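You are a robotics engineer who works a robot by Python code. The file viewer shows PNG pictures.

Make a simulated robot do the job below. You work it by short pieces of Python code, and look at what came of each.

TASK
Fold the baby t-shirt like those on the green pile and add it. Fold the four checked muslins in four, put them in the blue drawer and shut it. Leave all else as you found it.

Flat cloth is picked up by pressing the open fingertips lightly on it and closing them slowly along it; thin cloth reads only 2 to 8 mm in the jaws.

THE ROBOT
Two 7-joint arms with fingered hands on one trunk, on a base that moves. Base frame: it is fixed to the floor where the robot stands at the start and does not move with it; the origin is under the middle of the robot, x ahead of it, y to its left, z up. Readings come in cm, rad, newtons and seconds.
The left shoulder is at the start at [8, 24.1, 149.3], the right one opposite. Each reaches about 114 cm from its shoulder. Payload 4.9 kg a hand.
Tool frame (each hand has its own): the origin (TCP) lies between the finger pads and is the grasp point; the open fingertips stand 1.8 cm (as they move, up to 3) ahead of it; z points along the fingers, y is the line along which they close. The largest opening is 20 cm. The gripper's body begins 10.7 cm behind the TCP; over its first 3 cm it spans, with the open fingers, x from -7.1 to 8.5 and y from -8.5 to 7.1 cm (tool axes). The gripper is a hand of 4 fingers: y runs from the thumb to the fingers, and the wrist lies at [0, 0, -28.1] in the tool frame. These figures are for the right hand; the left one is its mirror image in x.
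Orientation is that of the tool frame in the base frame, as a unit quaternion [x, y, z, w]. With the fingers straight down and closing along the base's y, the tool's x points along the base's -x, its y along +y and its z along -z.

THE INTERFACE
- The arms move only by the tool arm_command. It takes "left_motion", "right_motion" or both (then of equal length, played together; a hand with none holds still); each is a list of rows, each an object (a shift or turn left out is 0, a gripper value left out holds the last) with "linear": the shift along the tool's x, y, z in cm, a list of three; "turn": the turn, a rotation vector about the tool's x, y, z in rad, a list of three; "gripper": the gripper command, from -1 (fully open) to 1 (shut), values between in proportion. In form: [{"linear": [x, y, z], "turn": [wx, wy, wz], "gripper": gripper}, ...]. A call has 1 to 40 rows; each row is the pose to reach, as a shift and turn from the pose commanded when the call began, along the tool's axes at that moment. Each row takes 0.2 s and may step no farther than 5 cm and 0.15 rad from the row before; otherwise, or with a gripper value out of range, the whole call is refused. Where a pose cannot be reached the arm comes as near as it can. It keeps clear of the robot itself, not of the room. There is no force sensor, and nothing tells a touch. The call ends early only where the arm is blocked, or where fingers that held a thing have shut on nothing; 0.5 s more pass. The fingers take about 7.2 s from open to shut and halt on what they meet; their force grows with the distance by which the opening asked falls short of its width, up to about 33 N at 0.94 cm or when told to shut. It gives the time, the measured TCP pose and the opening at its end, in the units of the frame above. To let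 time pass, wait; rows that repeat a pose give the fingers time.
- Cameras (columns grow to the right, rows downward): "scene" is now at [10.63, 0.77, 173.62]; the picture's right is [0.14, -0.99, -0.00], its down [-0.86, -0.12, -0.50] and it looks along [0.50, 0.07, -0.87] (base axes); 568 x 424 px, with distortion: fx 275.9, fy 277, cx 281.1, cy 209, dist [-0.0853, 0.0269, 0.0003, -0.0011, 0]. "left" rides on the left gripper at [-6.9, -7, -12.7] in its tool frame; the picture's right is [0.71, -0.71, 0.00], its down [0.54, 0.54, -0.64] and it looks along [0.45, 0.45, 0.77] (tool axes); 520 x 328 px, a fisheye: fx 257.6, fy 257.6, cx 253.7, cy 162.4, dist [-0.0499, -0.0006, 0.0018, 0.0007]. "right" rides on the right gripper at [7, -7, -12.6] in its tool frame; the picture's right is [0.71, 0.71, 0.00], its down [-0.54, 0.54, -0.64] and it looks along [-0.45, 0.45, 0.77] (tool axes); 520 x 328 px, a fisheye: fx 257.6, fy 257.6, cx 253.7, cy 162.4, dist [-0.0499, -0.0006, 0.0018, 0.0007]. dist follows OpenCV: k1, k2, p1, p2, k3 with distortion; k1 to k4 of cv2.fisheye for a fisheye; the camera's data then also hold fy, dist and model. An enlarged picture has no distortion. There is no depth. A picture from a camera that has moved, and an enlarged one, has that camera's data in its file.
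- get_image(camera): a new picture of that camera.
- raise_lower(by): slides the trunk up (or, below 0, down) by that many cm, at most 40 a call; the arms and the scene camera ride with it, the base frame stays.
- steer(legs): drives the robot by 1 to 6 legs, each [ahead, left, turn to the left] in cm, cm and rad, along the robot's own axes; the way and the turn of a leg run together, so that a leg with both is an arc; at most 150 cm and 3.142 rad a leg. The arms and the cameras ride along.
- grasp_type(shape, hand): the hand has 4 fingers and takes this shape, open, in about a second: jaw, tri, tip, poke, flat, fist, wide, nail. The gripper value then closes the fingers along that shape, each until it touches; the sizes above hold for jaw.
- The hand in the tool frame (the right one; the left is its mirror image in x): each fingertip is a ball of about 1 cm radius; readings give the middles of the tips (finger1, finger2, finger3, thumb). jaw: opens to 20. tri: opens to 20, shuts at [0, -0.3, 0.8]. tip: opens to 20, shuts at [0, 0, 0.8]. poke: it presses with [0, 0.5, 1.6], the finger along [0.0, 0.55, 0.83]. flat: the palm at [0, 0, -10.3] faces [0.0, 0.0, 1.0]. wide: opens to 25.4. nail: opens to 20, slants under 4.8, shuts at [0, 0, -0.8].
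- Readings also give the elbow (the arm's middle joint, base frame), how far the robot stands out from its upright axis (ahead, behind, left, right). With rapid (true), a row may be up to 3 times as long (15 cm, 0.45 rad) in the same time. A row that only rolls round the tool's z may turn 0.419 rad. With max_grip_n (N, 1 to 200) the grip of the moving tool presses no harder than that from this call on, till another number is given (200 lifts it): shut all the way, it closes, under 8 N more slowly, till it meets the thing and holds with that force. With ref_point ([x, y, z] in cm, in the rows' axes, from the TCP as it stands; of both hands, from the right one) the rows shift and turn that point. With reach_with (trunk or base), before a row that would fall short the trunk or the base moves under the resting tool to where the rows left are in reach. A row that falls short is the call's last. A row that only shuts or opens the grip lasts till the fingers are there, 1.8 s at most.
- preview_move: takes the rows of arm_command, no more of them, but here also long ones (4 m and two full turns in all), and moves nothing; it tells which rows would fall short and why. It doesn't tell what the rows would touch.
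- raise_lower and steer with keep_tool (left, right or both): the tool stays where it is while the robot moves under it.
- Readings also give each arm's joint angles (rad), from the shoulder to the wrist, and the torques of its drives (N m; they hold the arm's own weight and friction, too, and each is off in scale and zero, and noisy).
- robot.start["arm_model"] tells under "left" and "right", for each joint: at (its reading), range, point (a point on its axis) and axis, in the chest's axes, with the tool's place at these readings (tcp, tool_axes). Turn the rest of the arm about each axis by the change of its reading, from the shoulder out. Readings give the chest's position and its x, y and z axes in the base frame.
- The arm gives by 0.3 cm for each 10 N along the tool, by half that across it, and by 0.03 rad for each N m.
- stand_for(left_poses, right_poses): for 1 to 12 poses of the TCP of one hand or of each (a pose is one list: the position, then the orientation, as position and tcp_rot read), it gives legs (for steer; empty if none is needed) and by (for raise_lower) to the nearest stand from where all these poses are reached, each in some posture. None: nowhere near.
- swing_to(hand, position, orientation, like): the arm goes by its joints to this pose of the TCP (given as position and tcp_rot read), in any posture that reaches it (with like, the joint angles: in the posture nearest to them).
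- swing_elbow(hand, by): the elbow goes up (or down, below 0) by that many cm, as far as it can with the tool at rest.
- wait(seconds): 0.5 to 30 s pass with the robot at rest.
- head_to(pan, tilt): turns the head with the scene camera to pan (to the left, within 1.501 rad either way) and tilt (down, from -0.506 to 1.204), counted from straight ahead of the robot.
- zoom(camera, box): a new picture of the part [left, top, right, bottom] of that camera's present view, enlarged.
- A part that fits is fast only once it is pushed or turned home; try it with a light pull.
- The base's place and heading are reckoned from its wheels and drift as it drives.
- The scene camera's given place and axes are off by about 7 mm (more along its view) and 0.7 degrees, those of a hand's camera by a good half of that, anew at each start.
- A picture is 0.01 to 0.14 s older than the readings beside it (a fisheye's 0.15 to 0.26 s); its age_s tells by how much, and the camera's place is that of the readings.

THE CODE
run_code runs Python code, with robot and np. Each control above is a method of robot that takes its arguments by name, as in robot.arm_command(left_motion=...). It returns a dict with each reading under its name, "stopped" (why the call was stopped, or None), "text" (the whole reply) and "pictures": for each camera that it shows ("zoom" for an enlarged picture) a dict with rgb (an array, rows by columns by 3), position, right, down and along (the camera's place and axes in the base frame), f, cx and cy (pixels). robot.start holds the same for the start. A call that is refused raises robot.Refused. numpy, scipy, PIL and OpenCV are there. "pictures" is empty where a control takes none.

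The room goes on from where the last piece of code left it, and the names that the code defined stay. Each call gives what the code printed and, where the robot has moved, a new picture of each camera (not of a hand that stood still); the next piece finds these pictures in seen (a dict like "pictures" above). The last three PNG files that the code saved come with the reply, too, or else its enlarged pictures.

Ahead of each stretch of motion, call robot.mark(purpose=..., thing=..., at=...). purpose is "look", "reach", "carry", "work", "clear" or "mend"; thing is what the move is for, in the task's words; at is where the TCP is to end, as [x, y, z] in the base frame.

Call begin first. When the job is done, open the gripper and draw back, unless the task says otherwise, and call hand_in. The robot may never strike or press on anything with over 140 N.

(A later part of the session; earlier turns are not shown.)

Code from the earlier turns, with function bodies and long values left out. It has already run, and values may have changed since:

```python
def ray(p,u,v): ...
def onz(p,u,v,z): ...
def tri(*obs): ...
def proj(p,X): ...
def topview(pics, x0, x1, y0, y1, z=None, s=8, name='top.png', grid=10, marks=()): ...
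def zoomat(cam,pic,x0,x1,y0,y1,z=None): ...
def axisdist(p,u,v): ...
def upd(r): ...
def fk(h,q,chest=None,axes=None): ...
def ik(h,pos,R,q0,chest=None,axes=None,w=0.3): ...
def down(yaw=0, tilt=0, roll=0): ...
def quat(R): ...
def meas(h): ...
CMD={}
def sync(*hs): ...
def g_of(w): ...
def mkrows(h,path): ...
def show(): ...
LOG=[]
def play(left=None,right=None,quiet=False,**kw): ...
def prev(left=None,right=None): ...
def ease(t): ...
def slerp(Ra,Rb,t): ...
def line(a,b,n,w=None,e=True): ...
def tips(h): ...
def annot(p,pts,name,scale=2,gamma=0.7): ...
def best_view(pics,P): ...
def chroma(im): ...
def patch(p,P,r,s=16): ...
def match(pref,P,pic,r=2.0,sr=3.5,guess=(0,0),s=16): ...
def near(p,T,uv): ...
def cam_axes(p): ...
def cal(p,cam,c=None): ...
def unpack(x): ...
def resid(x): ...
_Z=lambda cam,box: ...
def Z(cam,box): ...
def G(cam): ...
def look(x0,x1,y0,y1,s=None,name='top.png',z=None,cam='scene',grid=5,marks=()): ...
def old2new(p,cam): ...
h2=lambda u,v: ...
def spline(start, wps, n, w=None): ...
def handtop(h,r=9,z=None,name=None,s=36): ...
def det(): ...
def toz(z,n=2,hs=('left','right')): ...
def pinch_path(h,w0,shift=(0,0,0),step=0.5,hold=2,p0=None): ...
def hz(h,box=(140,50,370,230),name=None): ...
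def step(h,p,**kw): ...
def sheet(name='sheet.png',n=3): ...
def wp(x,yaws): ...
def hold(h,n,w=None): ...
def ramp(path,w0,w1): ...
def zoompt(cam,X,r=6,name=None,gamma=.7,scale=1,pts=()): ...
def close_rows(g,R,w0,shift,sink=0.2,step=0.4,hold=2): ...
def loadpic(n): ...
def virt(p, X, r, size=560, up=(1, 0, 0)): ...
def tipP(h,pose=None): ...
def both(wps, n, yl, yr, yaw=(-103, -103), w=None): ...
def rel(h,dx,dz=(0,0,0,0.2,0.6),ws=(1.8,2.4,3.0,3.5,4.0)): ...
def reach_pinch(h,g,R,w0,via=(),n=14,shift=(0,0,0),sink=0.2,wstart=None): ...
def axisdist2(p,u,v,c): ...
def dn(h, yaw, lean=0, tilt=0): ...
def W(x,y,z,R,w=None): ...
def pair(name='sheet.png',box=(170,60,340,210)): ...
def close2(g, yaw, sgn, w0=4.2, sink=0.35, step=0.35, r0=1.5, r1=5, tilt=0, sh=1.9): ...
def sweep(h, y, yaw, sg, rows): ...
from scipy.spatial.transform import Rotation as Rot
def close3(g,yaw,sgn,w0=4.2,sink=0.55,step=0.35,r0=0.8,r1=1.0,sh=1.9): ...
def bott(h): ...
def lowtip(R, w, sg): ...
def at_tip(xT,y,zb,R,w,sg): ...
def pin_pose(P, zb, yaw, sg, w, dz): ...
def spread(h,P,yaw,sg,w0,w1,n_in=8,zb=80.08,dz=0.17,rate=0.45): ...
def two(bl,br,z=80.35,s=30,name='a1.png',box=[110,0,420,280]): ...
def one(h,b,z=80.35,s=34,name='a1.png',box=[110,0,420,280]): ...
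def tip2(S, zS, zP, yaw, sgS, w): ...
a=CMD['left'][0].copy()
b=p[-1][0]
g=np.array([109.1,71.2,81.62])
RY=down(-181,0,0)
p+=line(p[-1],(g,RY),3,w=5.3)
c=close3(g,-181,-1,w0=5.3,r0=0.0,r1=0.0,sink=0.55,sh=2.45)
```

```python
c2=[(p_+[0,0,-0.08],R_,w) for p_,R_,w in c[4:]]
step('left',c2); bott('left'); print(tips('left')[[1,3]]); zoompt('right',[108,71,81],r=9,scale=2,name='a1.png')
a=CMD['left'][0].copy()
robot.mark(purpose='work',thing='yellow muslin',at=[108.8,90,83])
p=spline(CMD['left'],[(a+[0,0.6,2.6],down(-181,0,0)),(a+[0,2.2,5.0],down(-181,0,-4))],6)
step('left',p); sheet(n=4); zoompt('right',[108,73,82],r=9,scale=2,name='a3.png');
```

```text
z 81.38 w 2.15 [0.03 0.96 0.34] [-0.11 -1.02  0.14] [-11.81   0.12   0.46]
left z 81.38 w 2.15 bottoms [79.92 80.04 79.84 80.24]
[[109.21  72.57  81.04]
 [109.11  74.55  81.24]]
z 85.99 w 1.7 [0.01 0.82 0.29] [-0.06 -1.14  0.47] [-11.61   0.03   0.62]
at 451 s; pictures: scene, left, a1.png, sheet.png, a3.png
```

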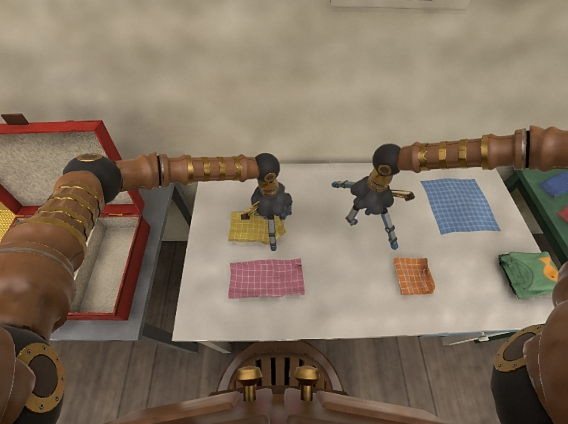

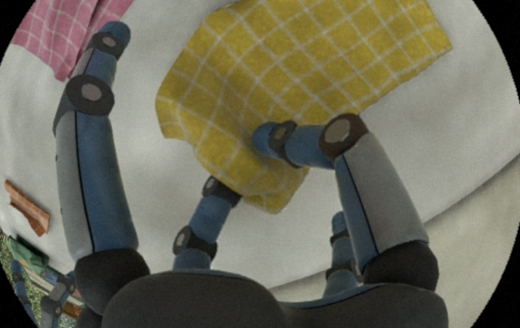

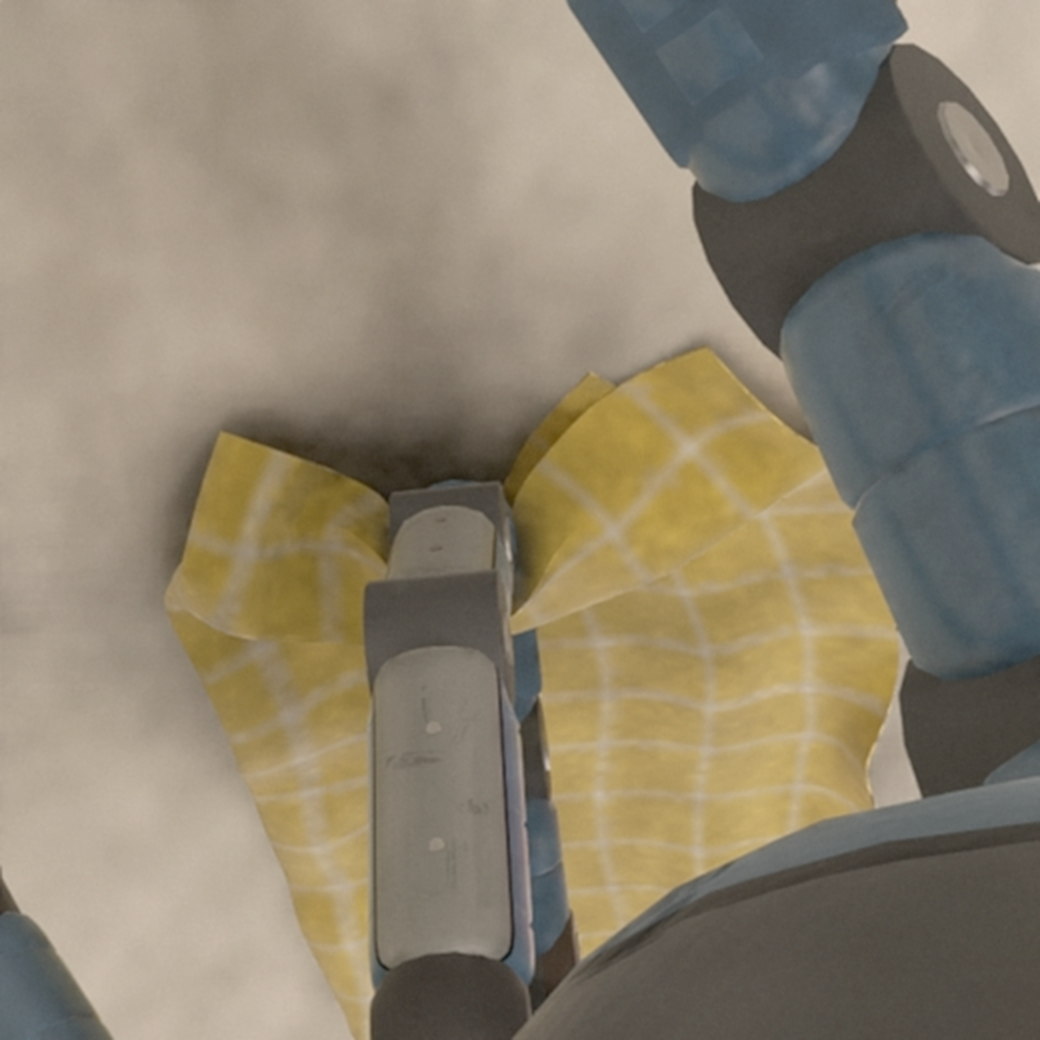

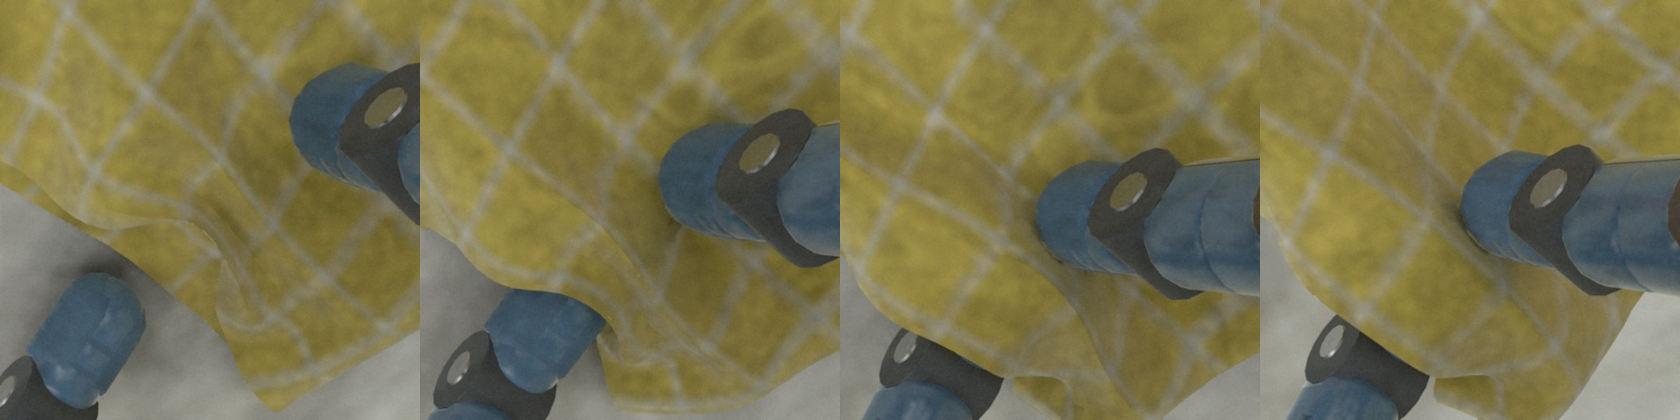

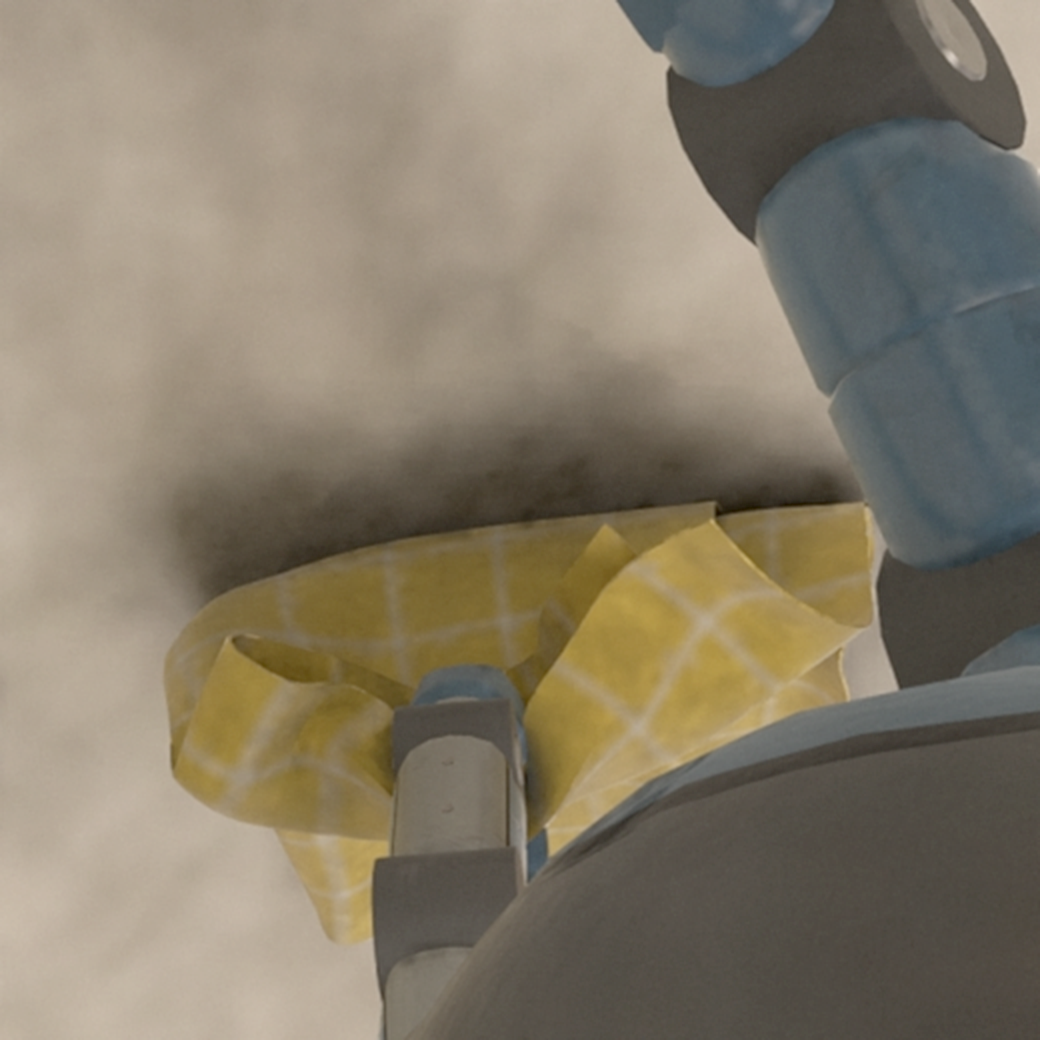

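```python
p=spline(CMD['left'],[(np.array([109.0,80.5,87.9]),down(-181,0,-12)),(np.array([108.9,85.3,86.8]),down(-181,0,-22)),(np.array([108.8,88.2,83.8]),down(-181,0,-24))],11)
play(left=p,quiet=True); bott('left'); one('left',(98,120,74,100),name='a1.png',z=80.4); zoompt('right',[108,85,82],r=10,scale=2,name='a3.png'); look(96,120,72,100,z=80.5,grid=2,s=30);
```

```text
left z 83.78 w 1.63 bottoms [82.23 82.85 82.2  81.89]
scale 30
at 454 s; pictures: scene, left, a1.png, a3.png, top.png
```

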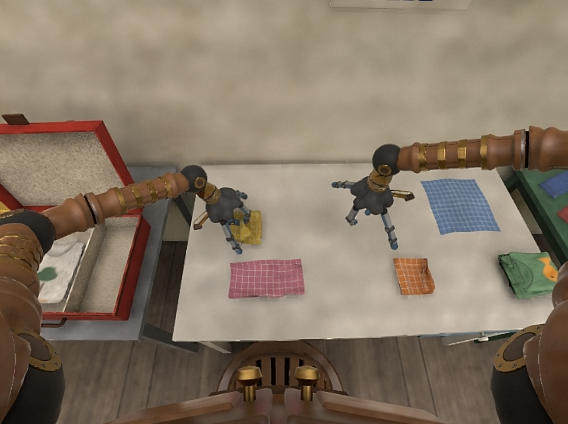

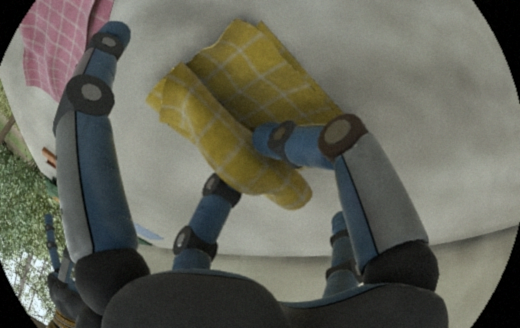

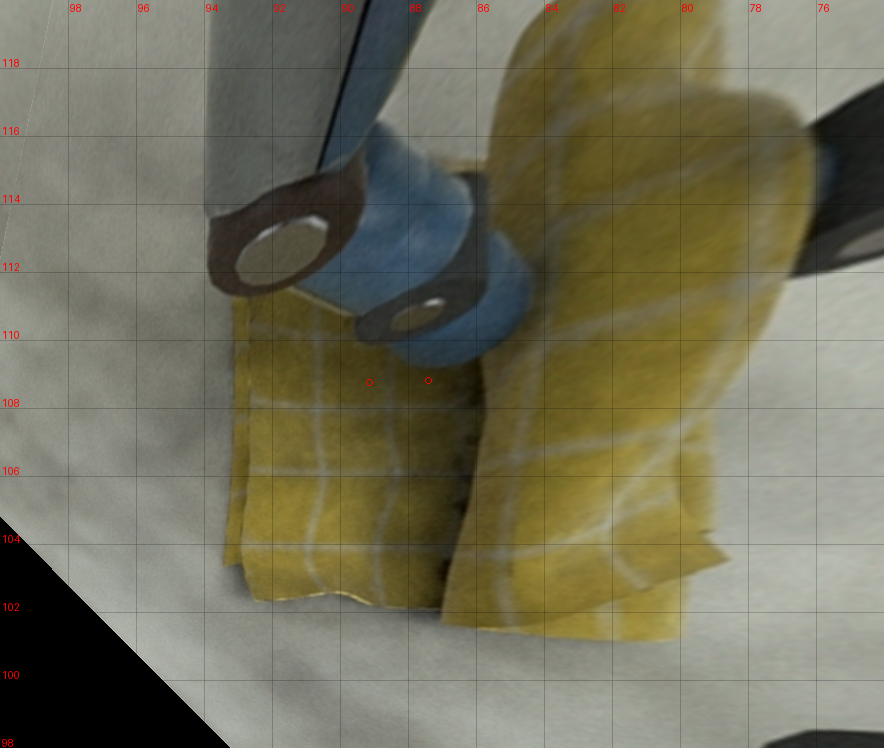

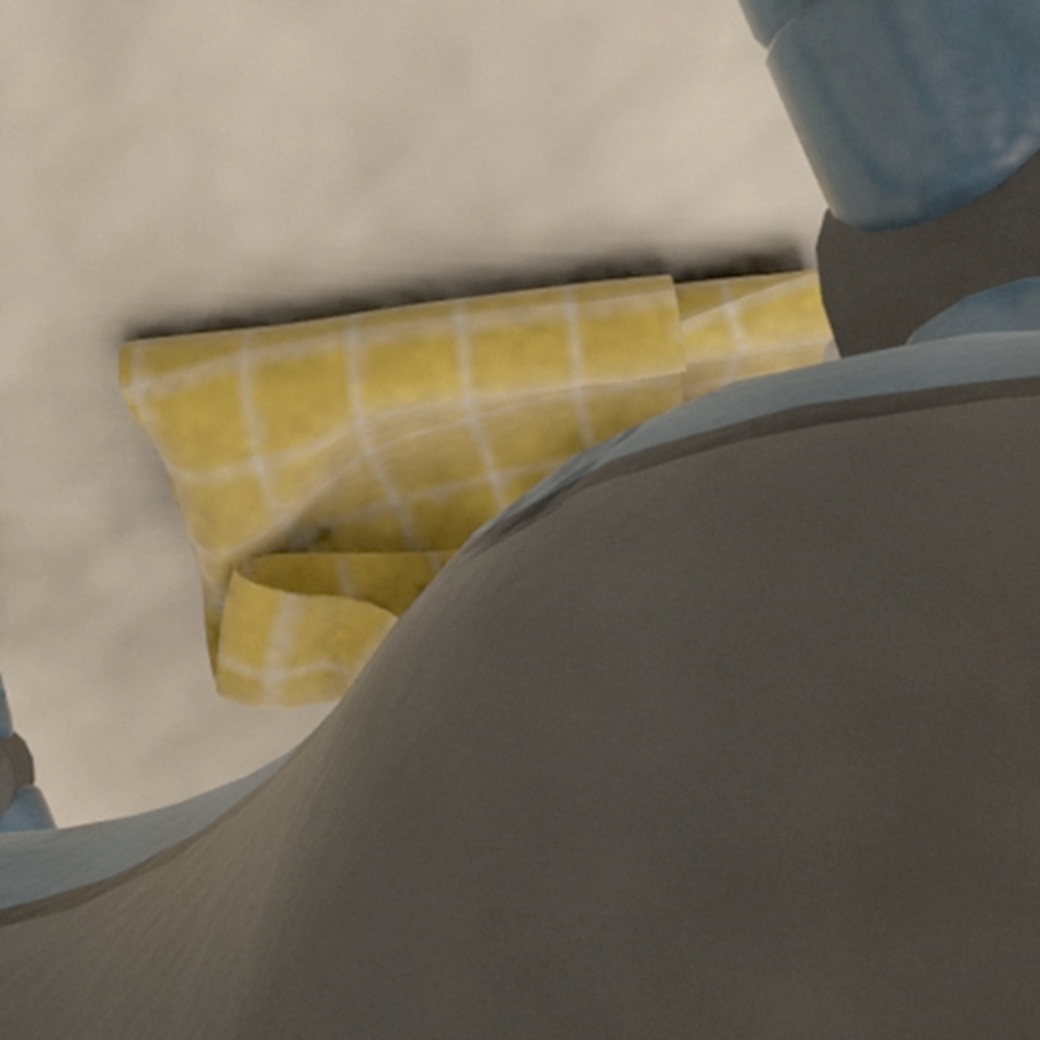

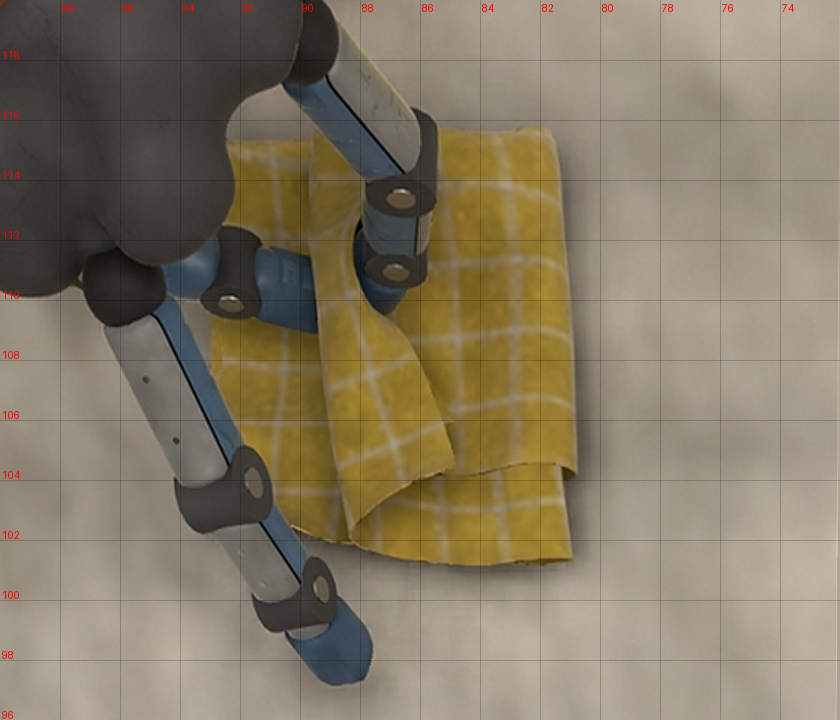

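```python
def tipw(h,C,yaw,roll,w,sg):
    R=down(yaw,0,roll); o=R@np.array([0,sg*(w/2+0.95),0.8]); return (np.array(C,float)-o,R,w)
T0=tips('left')[1]; print(T0)
rows=[(0.1,-0.1,-22,2.0),(0.3,-0.1,-18,2.5),(0.6,-0.05,-13,3.0),(1.0,0,-8,3.5),(1.6,0.1,-3,4.0),(2.4,0.2,1,4.4),(3.3,0.25,3,4.6),(4.2,0.2,3,4.6),(5.1,0.1,3,4.6),(6.0,0,3,4.6),(6.9,0,3,4.6),(7.8,0.2,3,4.6)]
p=[tipw('left',[108.8,T0[1]+dy,T0[2]+dz],-181,ro,w,+1) for dy,dz,ro,w in rows]
robot.mark(purpose='clear',thing='yellow muslin',at=p[-1][0].tolist())
play(left=p,quiet=True); bott('left'); one('left',(98,120,74,100),name='a1.png',z=80.4); zoompt('right',[108,85,82],r=10,scale=2,name='a3.png'); look(96,120,72,100,z=80.5,grid=2,s=30);
```

```text
[108.81  87.4   83.85]
left z 85.01 w 4.55 bottoms [85.12 83.11 85.27 83.42]
scale 30
at 457 s; pictures: scene, left, a1.png, a3.png, top.png
```

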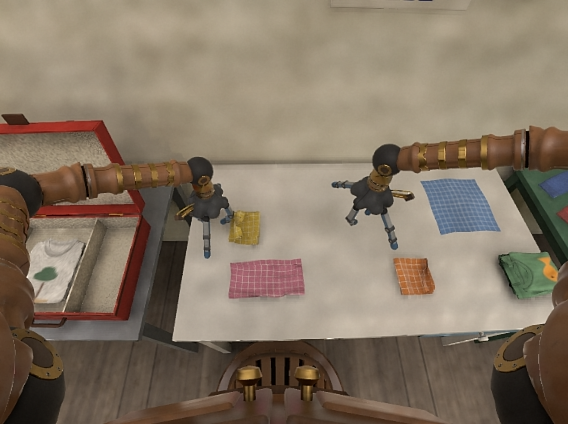

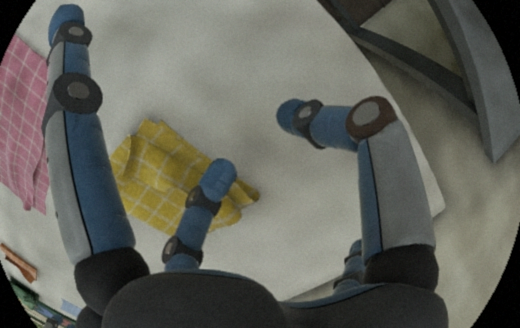

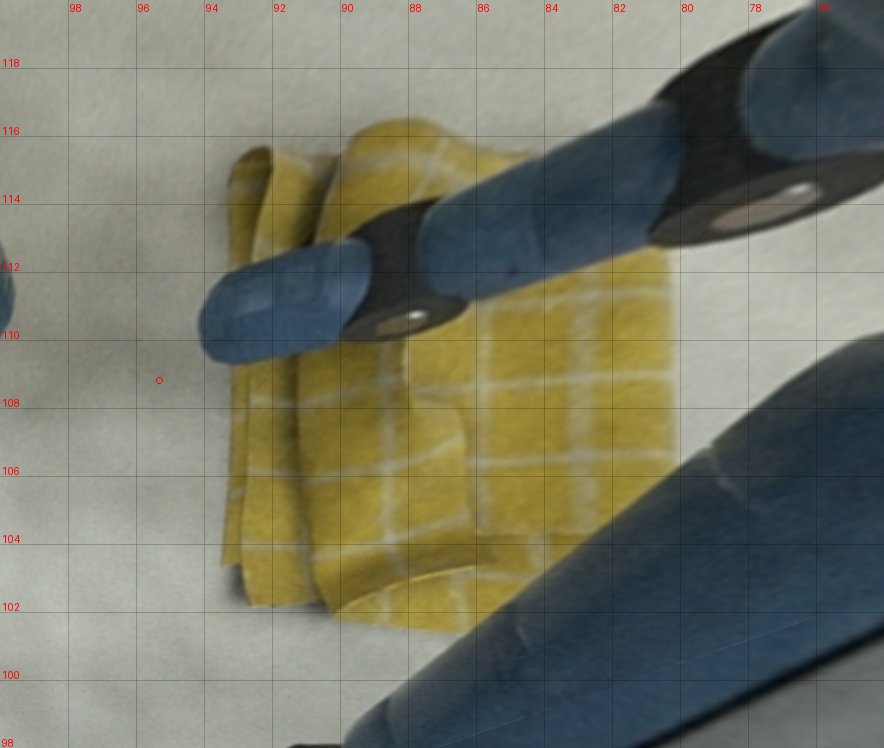

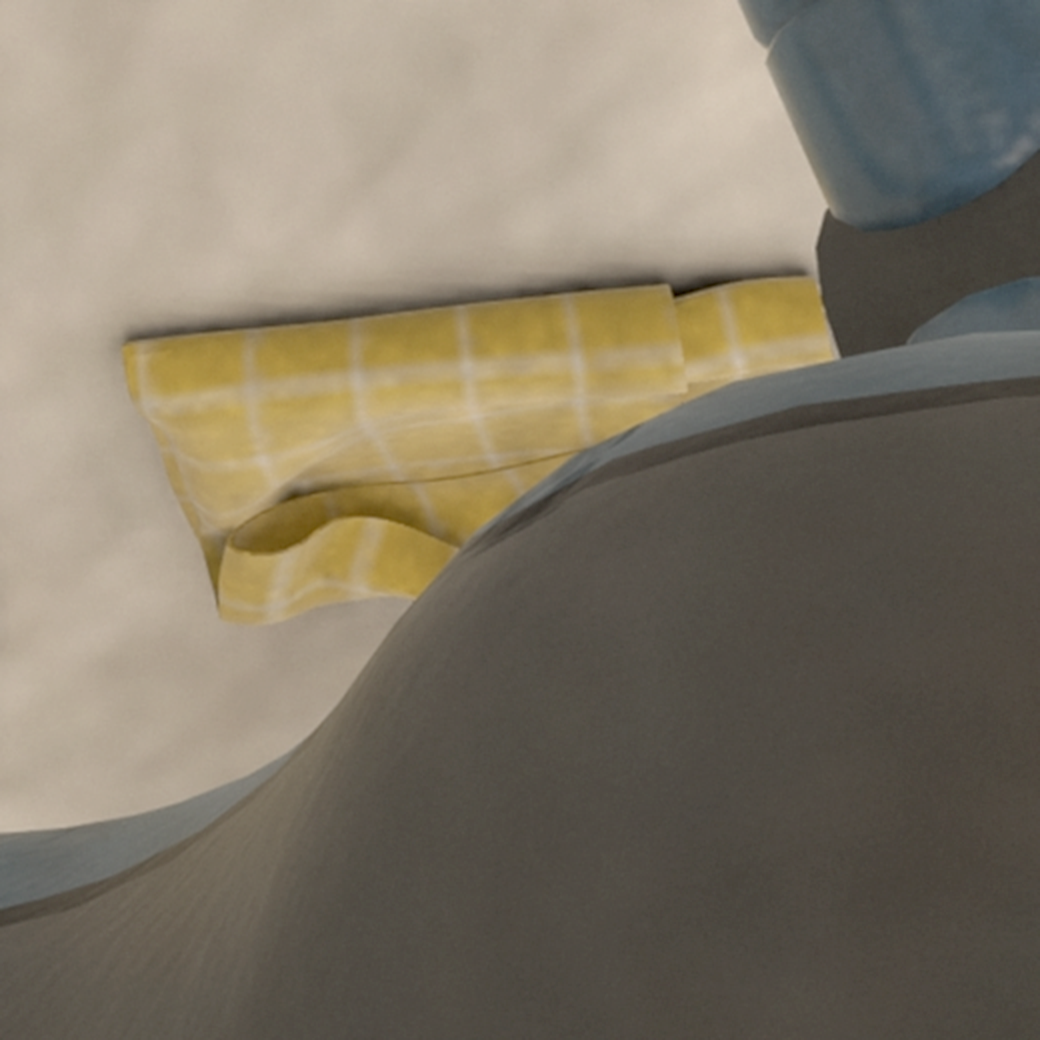

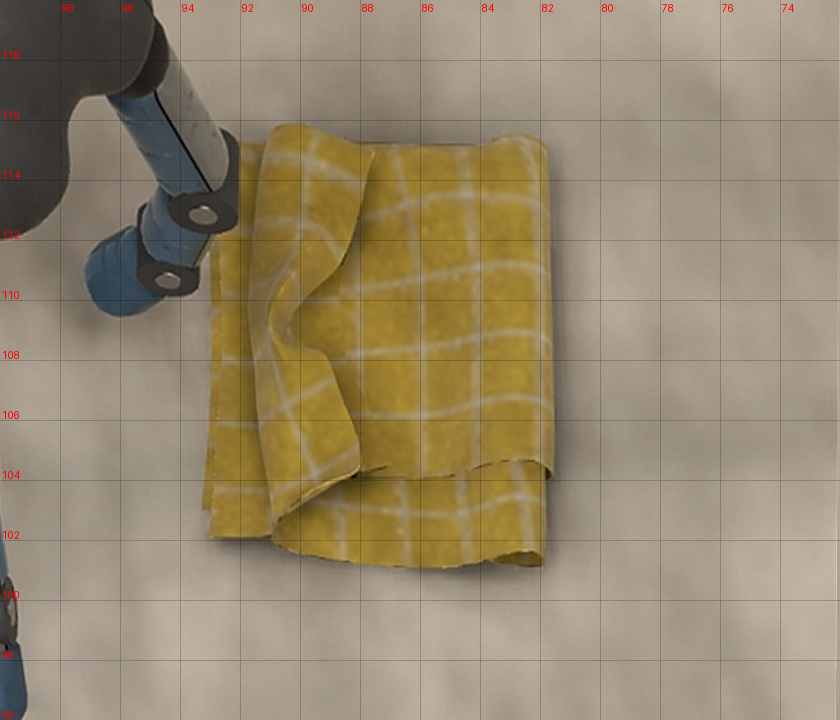

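```python
ya=-181; PL=(108.9,83.2)
robot.mark(purpose='work',thing='yellow muslin',at=[108.9,89,82.2])
A=pin_pose(PL,82.4,ya,1,2.3,0.25); B=pin_pose(PL,80.12,ya,1,2.3,0.25)
p=ramp(spline(CMD['left'],[(np.array([108.8,93,87.]),down(ya)),(A[0]+[0,1.0,2.0],down(ya)),(A[0],A[1])],11),4.6,2.3)
p+=line(p[-1],B,4,w=2.3)
q=[pin_pose(PL,80.12,ya,1,2.3+8.4*k/18,0.25-0.2*max(0,k-11)/7) for k in range(1,19)]
play(left=p+q[:12],quiet=True); bott('left'); print(tips('left')[[1,3]])
one('left',(98,120,74,100),name='a1.png',z=80.4); zoompt('scene',[108,88,81],r=12,scale=2,name='a2.png');
```

```text
left z 82.14 w 8.21 bottoms [82.36 80.28 82.52 80.61]
[[108.89  82.95  81.28]
 [109.09  92.64  81.61]]
at 463 s; pictures: scene, left, a1.png, a2.png
```

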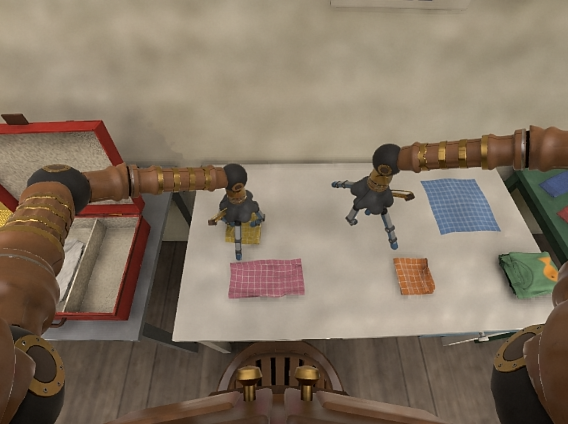

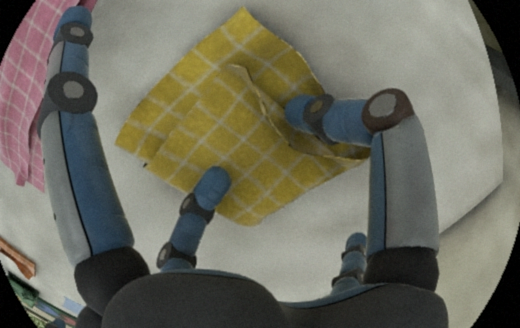

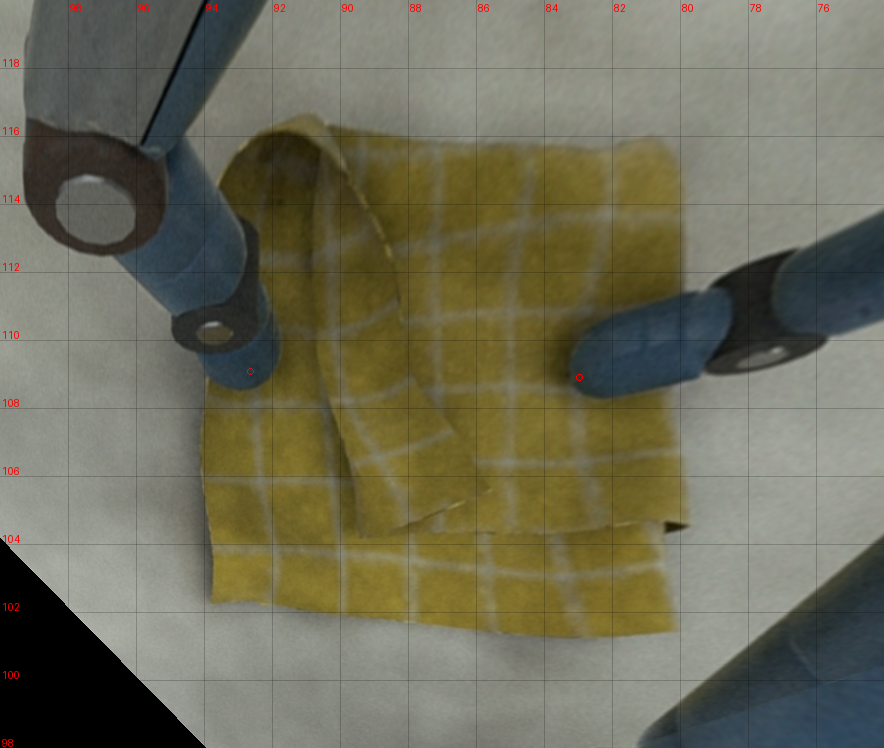

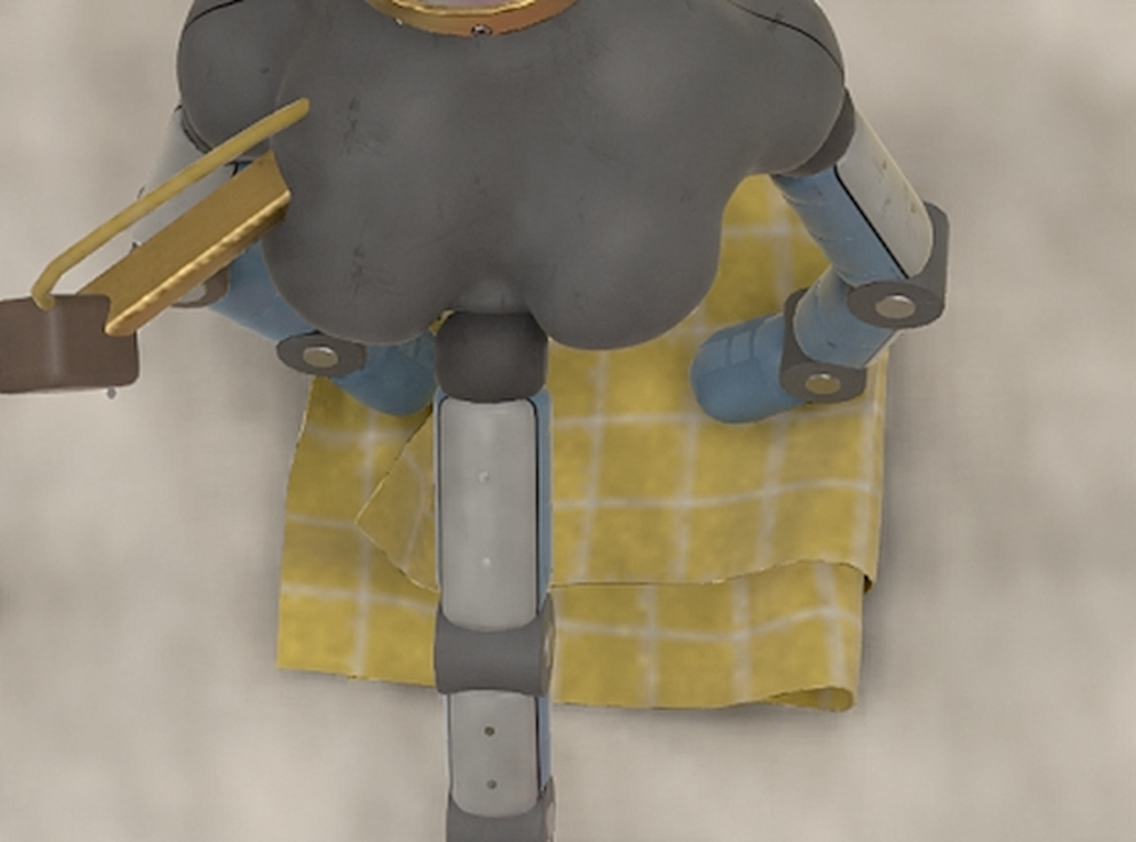

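```python
a=CMD['left'][0].copy(); R_=CMD['left'][1]
PL=(108.3,83.3)
A=pin_pose(PL,82.6,ya,1,2.3,0.2); B=pin_pose(PL,80.12,ya,1,2.3,0.1)
p=[(a+[0,0.2,1.3],R_,8.0),(a+[0,0.3,3.0],R_,7.8),(a+[0,0,4.3],R_,7.3)]
p+=ramp(spline(p[-1],[(A[0]+[0,0.6,2.2],A[1]),(A[0],A[1])],9),7.3,2.3)
p+=line(p[-1],B,4,w=2.3)
q=[pin_pose(PL,80.12,ya,1,2.3+6.3*k/14,0.1) for k in range(1,15)]
play(left=p+q,quiet=True); bott('left'); print(tips('left')[[1,3]])
one('left',(98,120,74,100),name='a1.png',z=80.4); zoompt('scene',[108,88,81],r=12,scale=2,name='a2.png');
```

```text
left z 82.03 w 8.84 bottoms [82.4  80.32 82.1  80.28]
[[108.23  83.28  81.32]
 [108.46  93.99  81.28]]
at 470 s; pictures: scene, left, a1.png, a2.png
```

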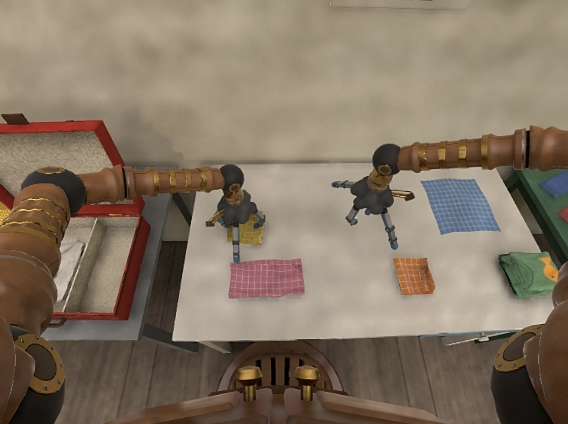

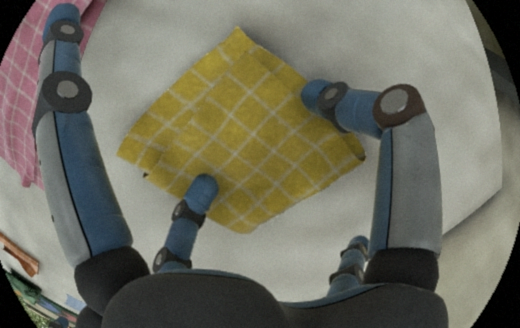

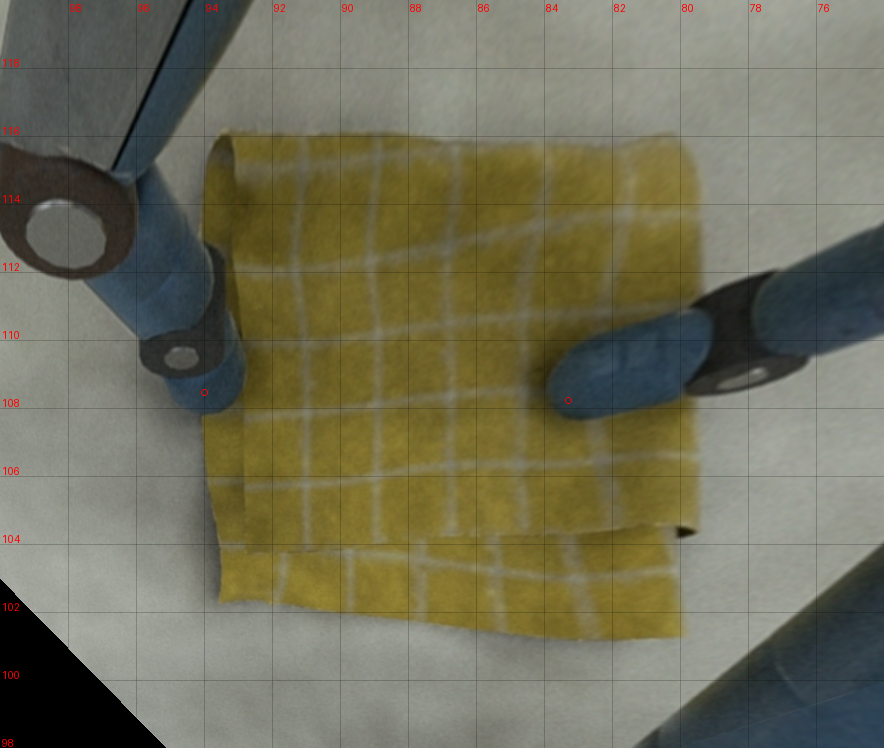

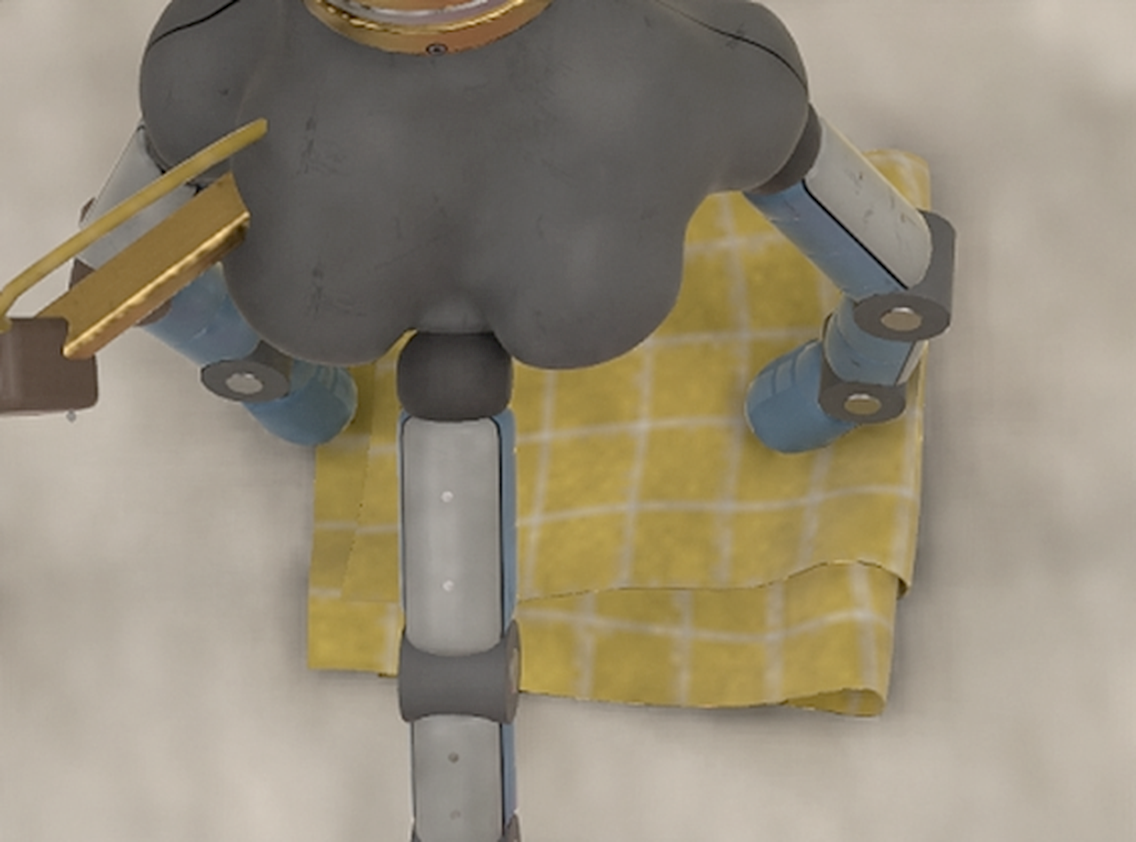

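```python
look(78,100,62,96,z=80.3,grid=2,s=32); zoompt('scene',[88,68,80.3],r=8,scale=2,name='a2.png'); zoompt('scene',[88,90,80.3],r=8,scale=2,name='a1.png');
```

```text
scale 32
at 470 s; pictures: top.png, a2.png, a1.png
```

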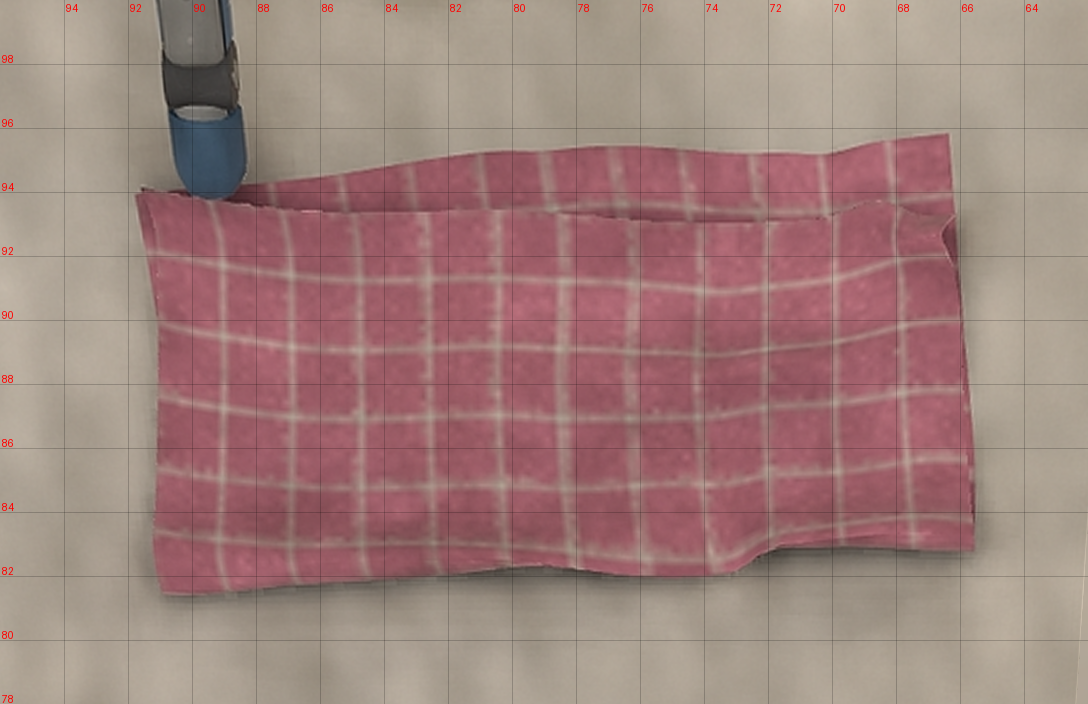

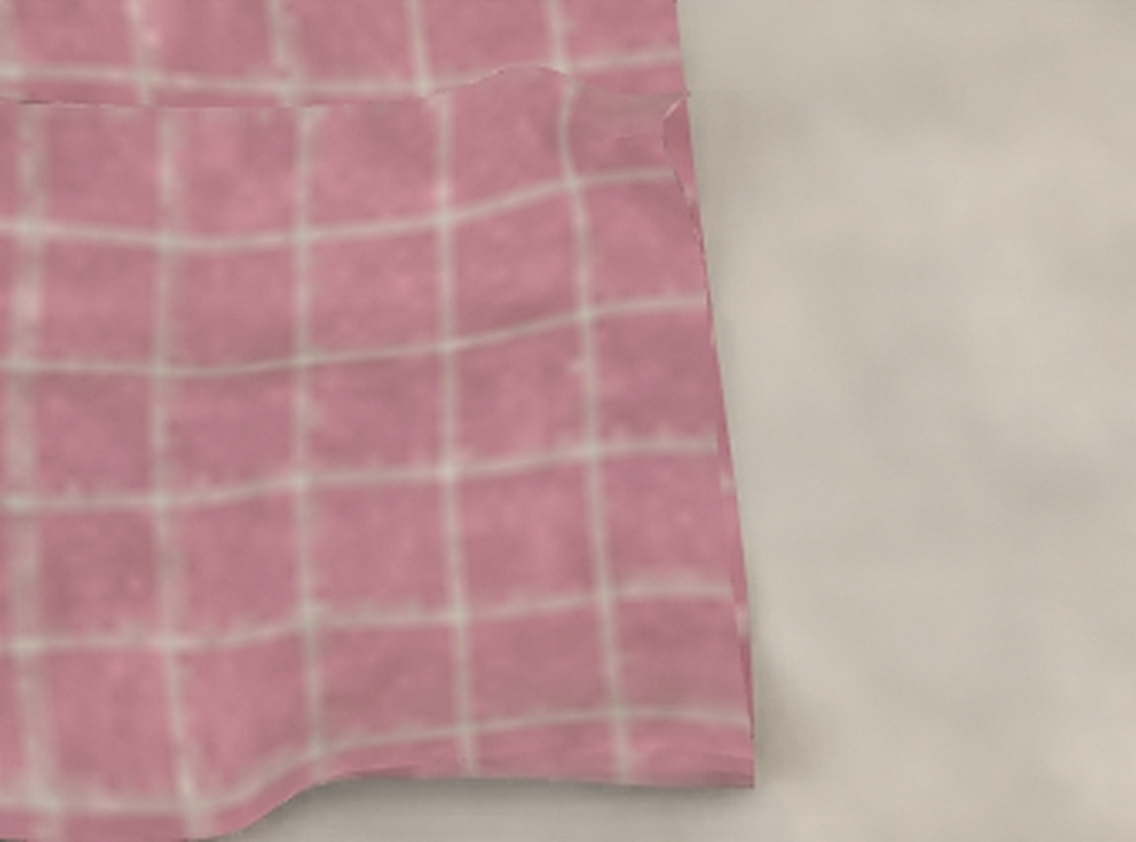

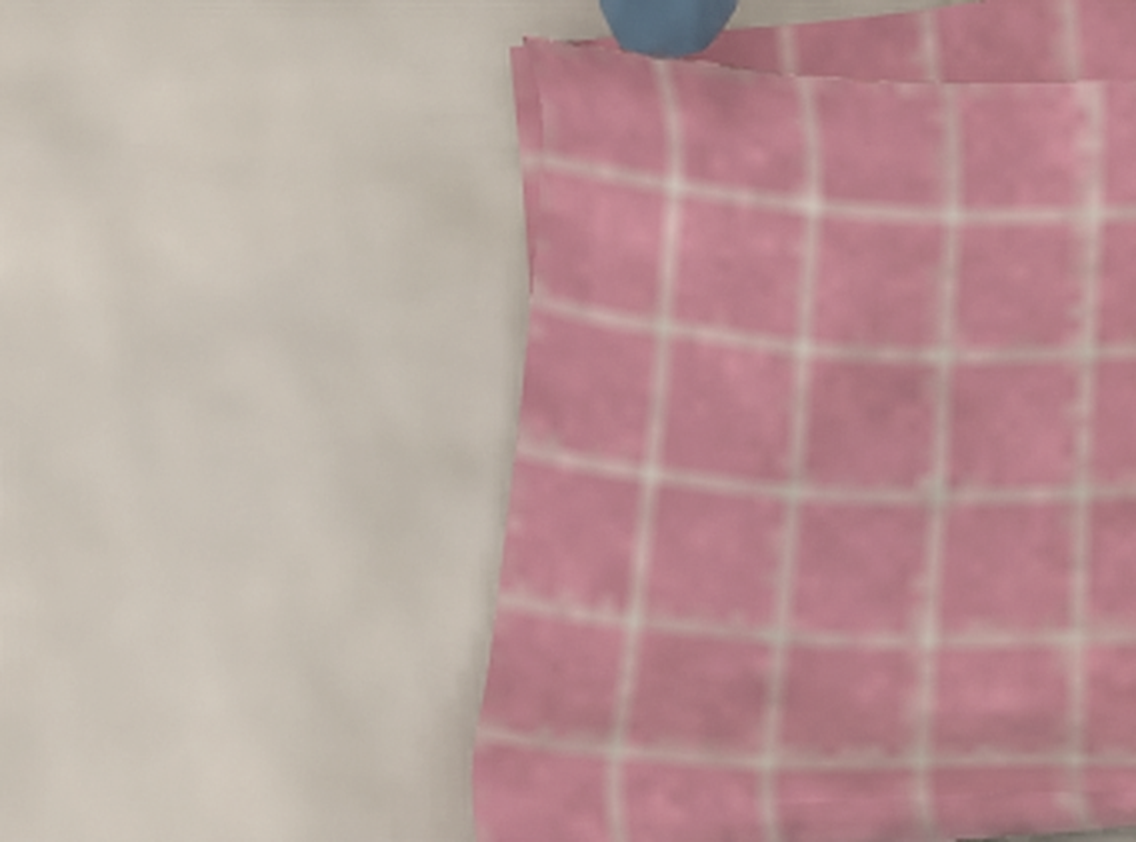

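```python
ya=-177; g=np.array([88.4,68.25,81.62]); RY=down(ya,0,0)
a=CMD['left'][0].copy(); R_=CMD['left'][1]
robot.mark(purpose='reach',thing='pink muslin',at=g.tolist())
p=ramp(spline(CMD['left'],[(a+[-0.5,-0.3,2.5],R_),(np.array([98,78,88.]),down(-179)),(g+[0.5,0.5,4],RY),(g+[0,0,1.3],RY)],16),8.6,5.0); p[0]=(p[0][0],p[0][1],8.7); p[1]=(p[1][0],p[1][1],8.7)
p+=line(p[-1],(g,RY),3,w=5.0)
c=close3(g,ya,-1,w0=5.0,r0=0.0,r1=0.0,sink=0.55,sh=2.3); ims=[]
step('left',p,max_grip_n=11); bott('left'); print(tips('left')[[1,3]])
if abs(meas('left')[0][1]-68.25)<.5:
    step('left',c[:4]); bott('left'); print(tips('left')[[1,3]]); sheet(n=2); zoompt('right',[88,68,81],r=9,scale=2,name='a3.png'); zoompt('scene',[88,70,81],r=12,scale=2,name='a2.png');
```

```text
z 81.86 w 5.07 [0.02 3.36 0.7 ] [ 0.02 -3.18  0.73] [-14.2    0.02  -0.96]
left z 81.86 w 5.07 bottoms [81.85 80.15 82.02 80.14]
[[88.62 64.92 81.15]
 [88.29 71.45 81.14]]
z 81.31 w 3.85 [0.01 1.51 0.08] [-0.04 -1.78  0.14] [-12.38   0.02   0.3 ]
left z 81.31 w 3.85 bottoms [80.01 80.22 79.95 80.18]
[[88.49 67.72 81.22]
 [88.27 71.01 81.18]]
at 475 s; pictures: scene, left, sheet.png, a3.png, a2.png
```

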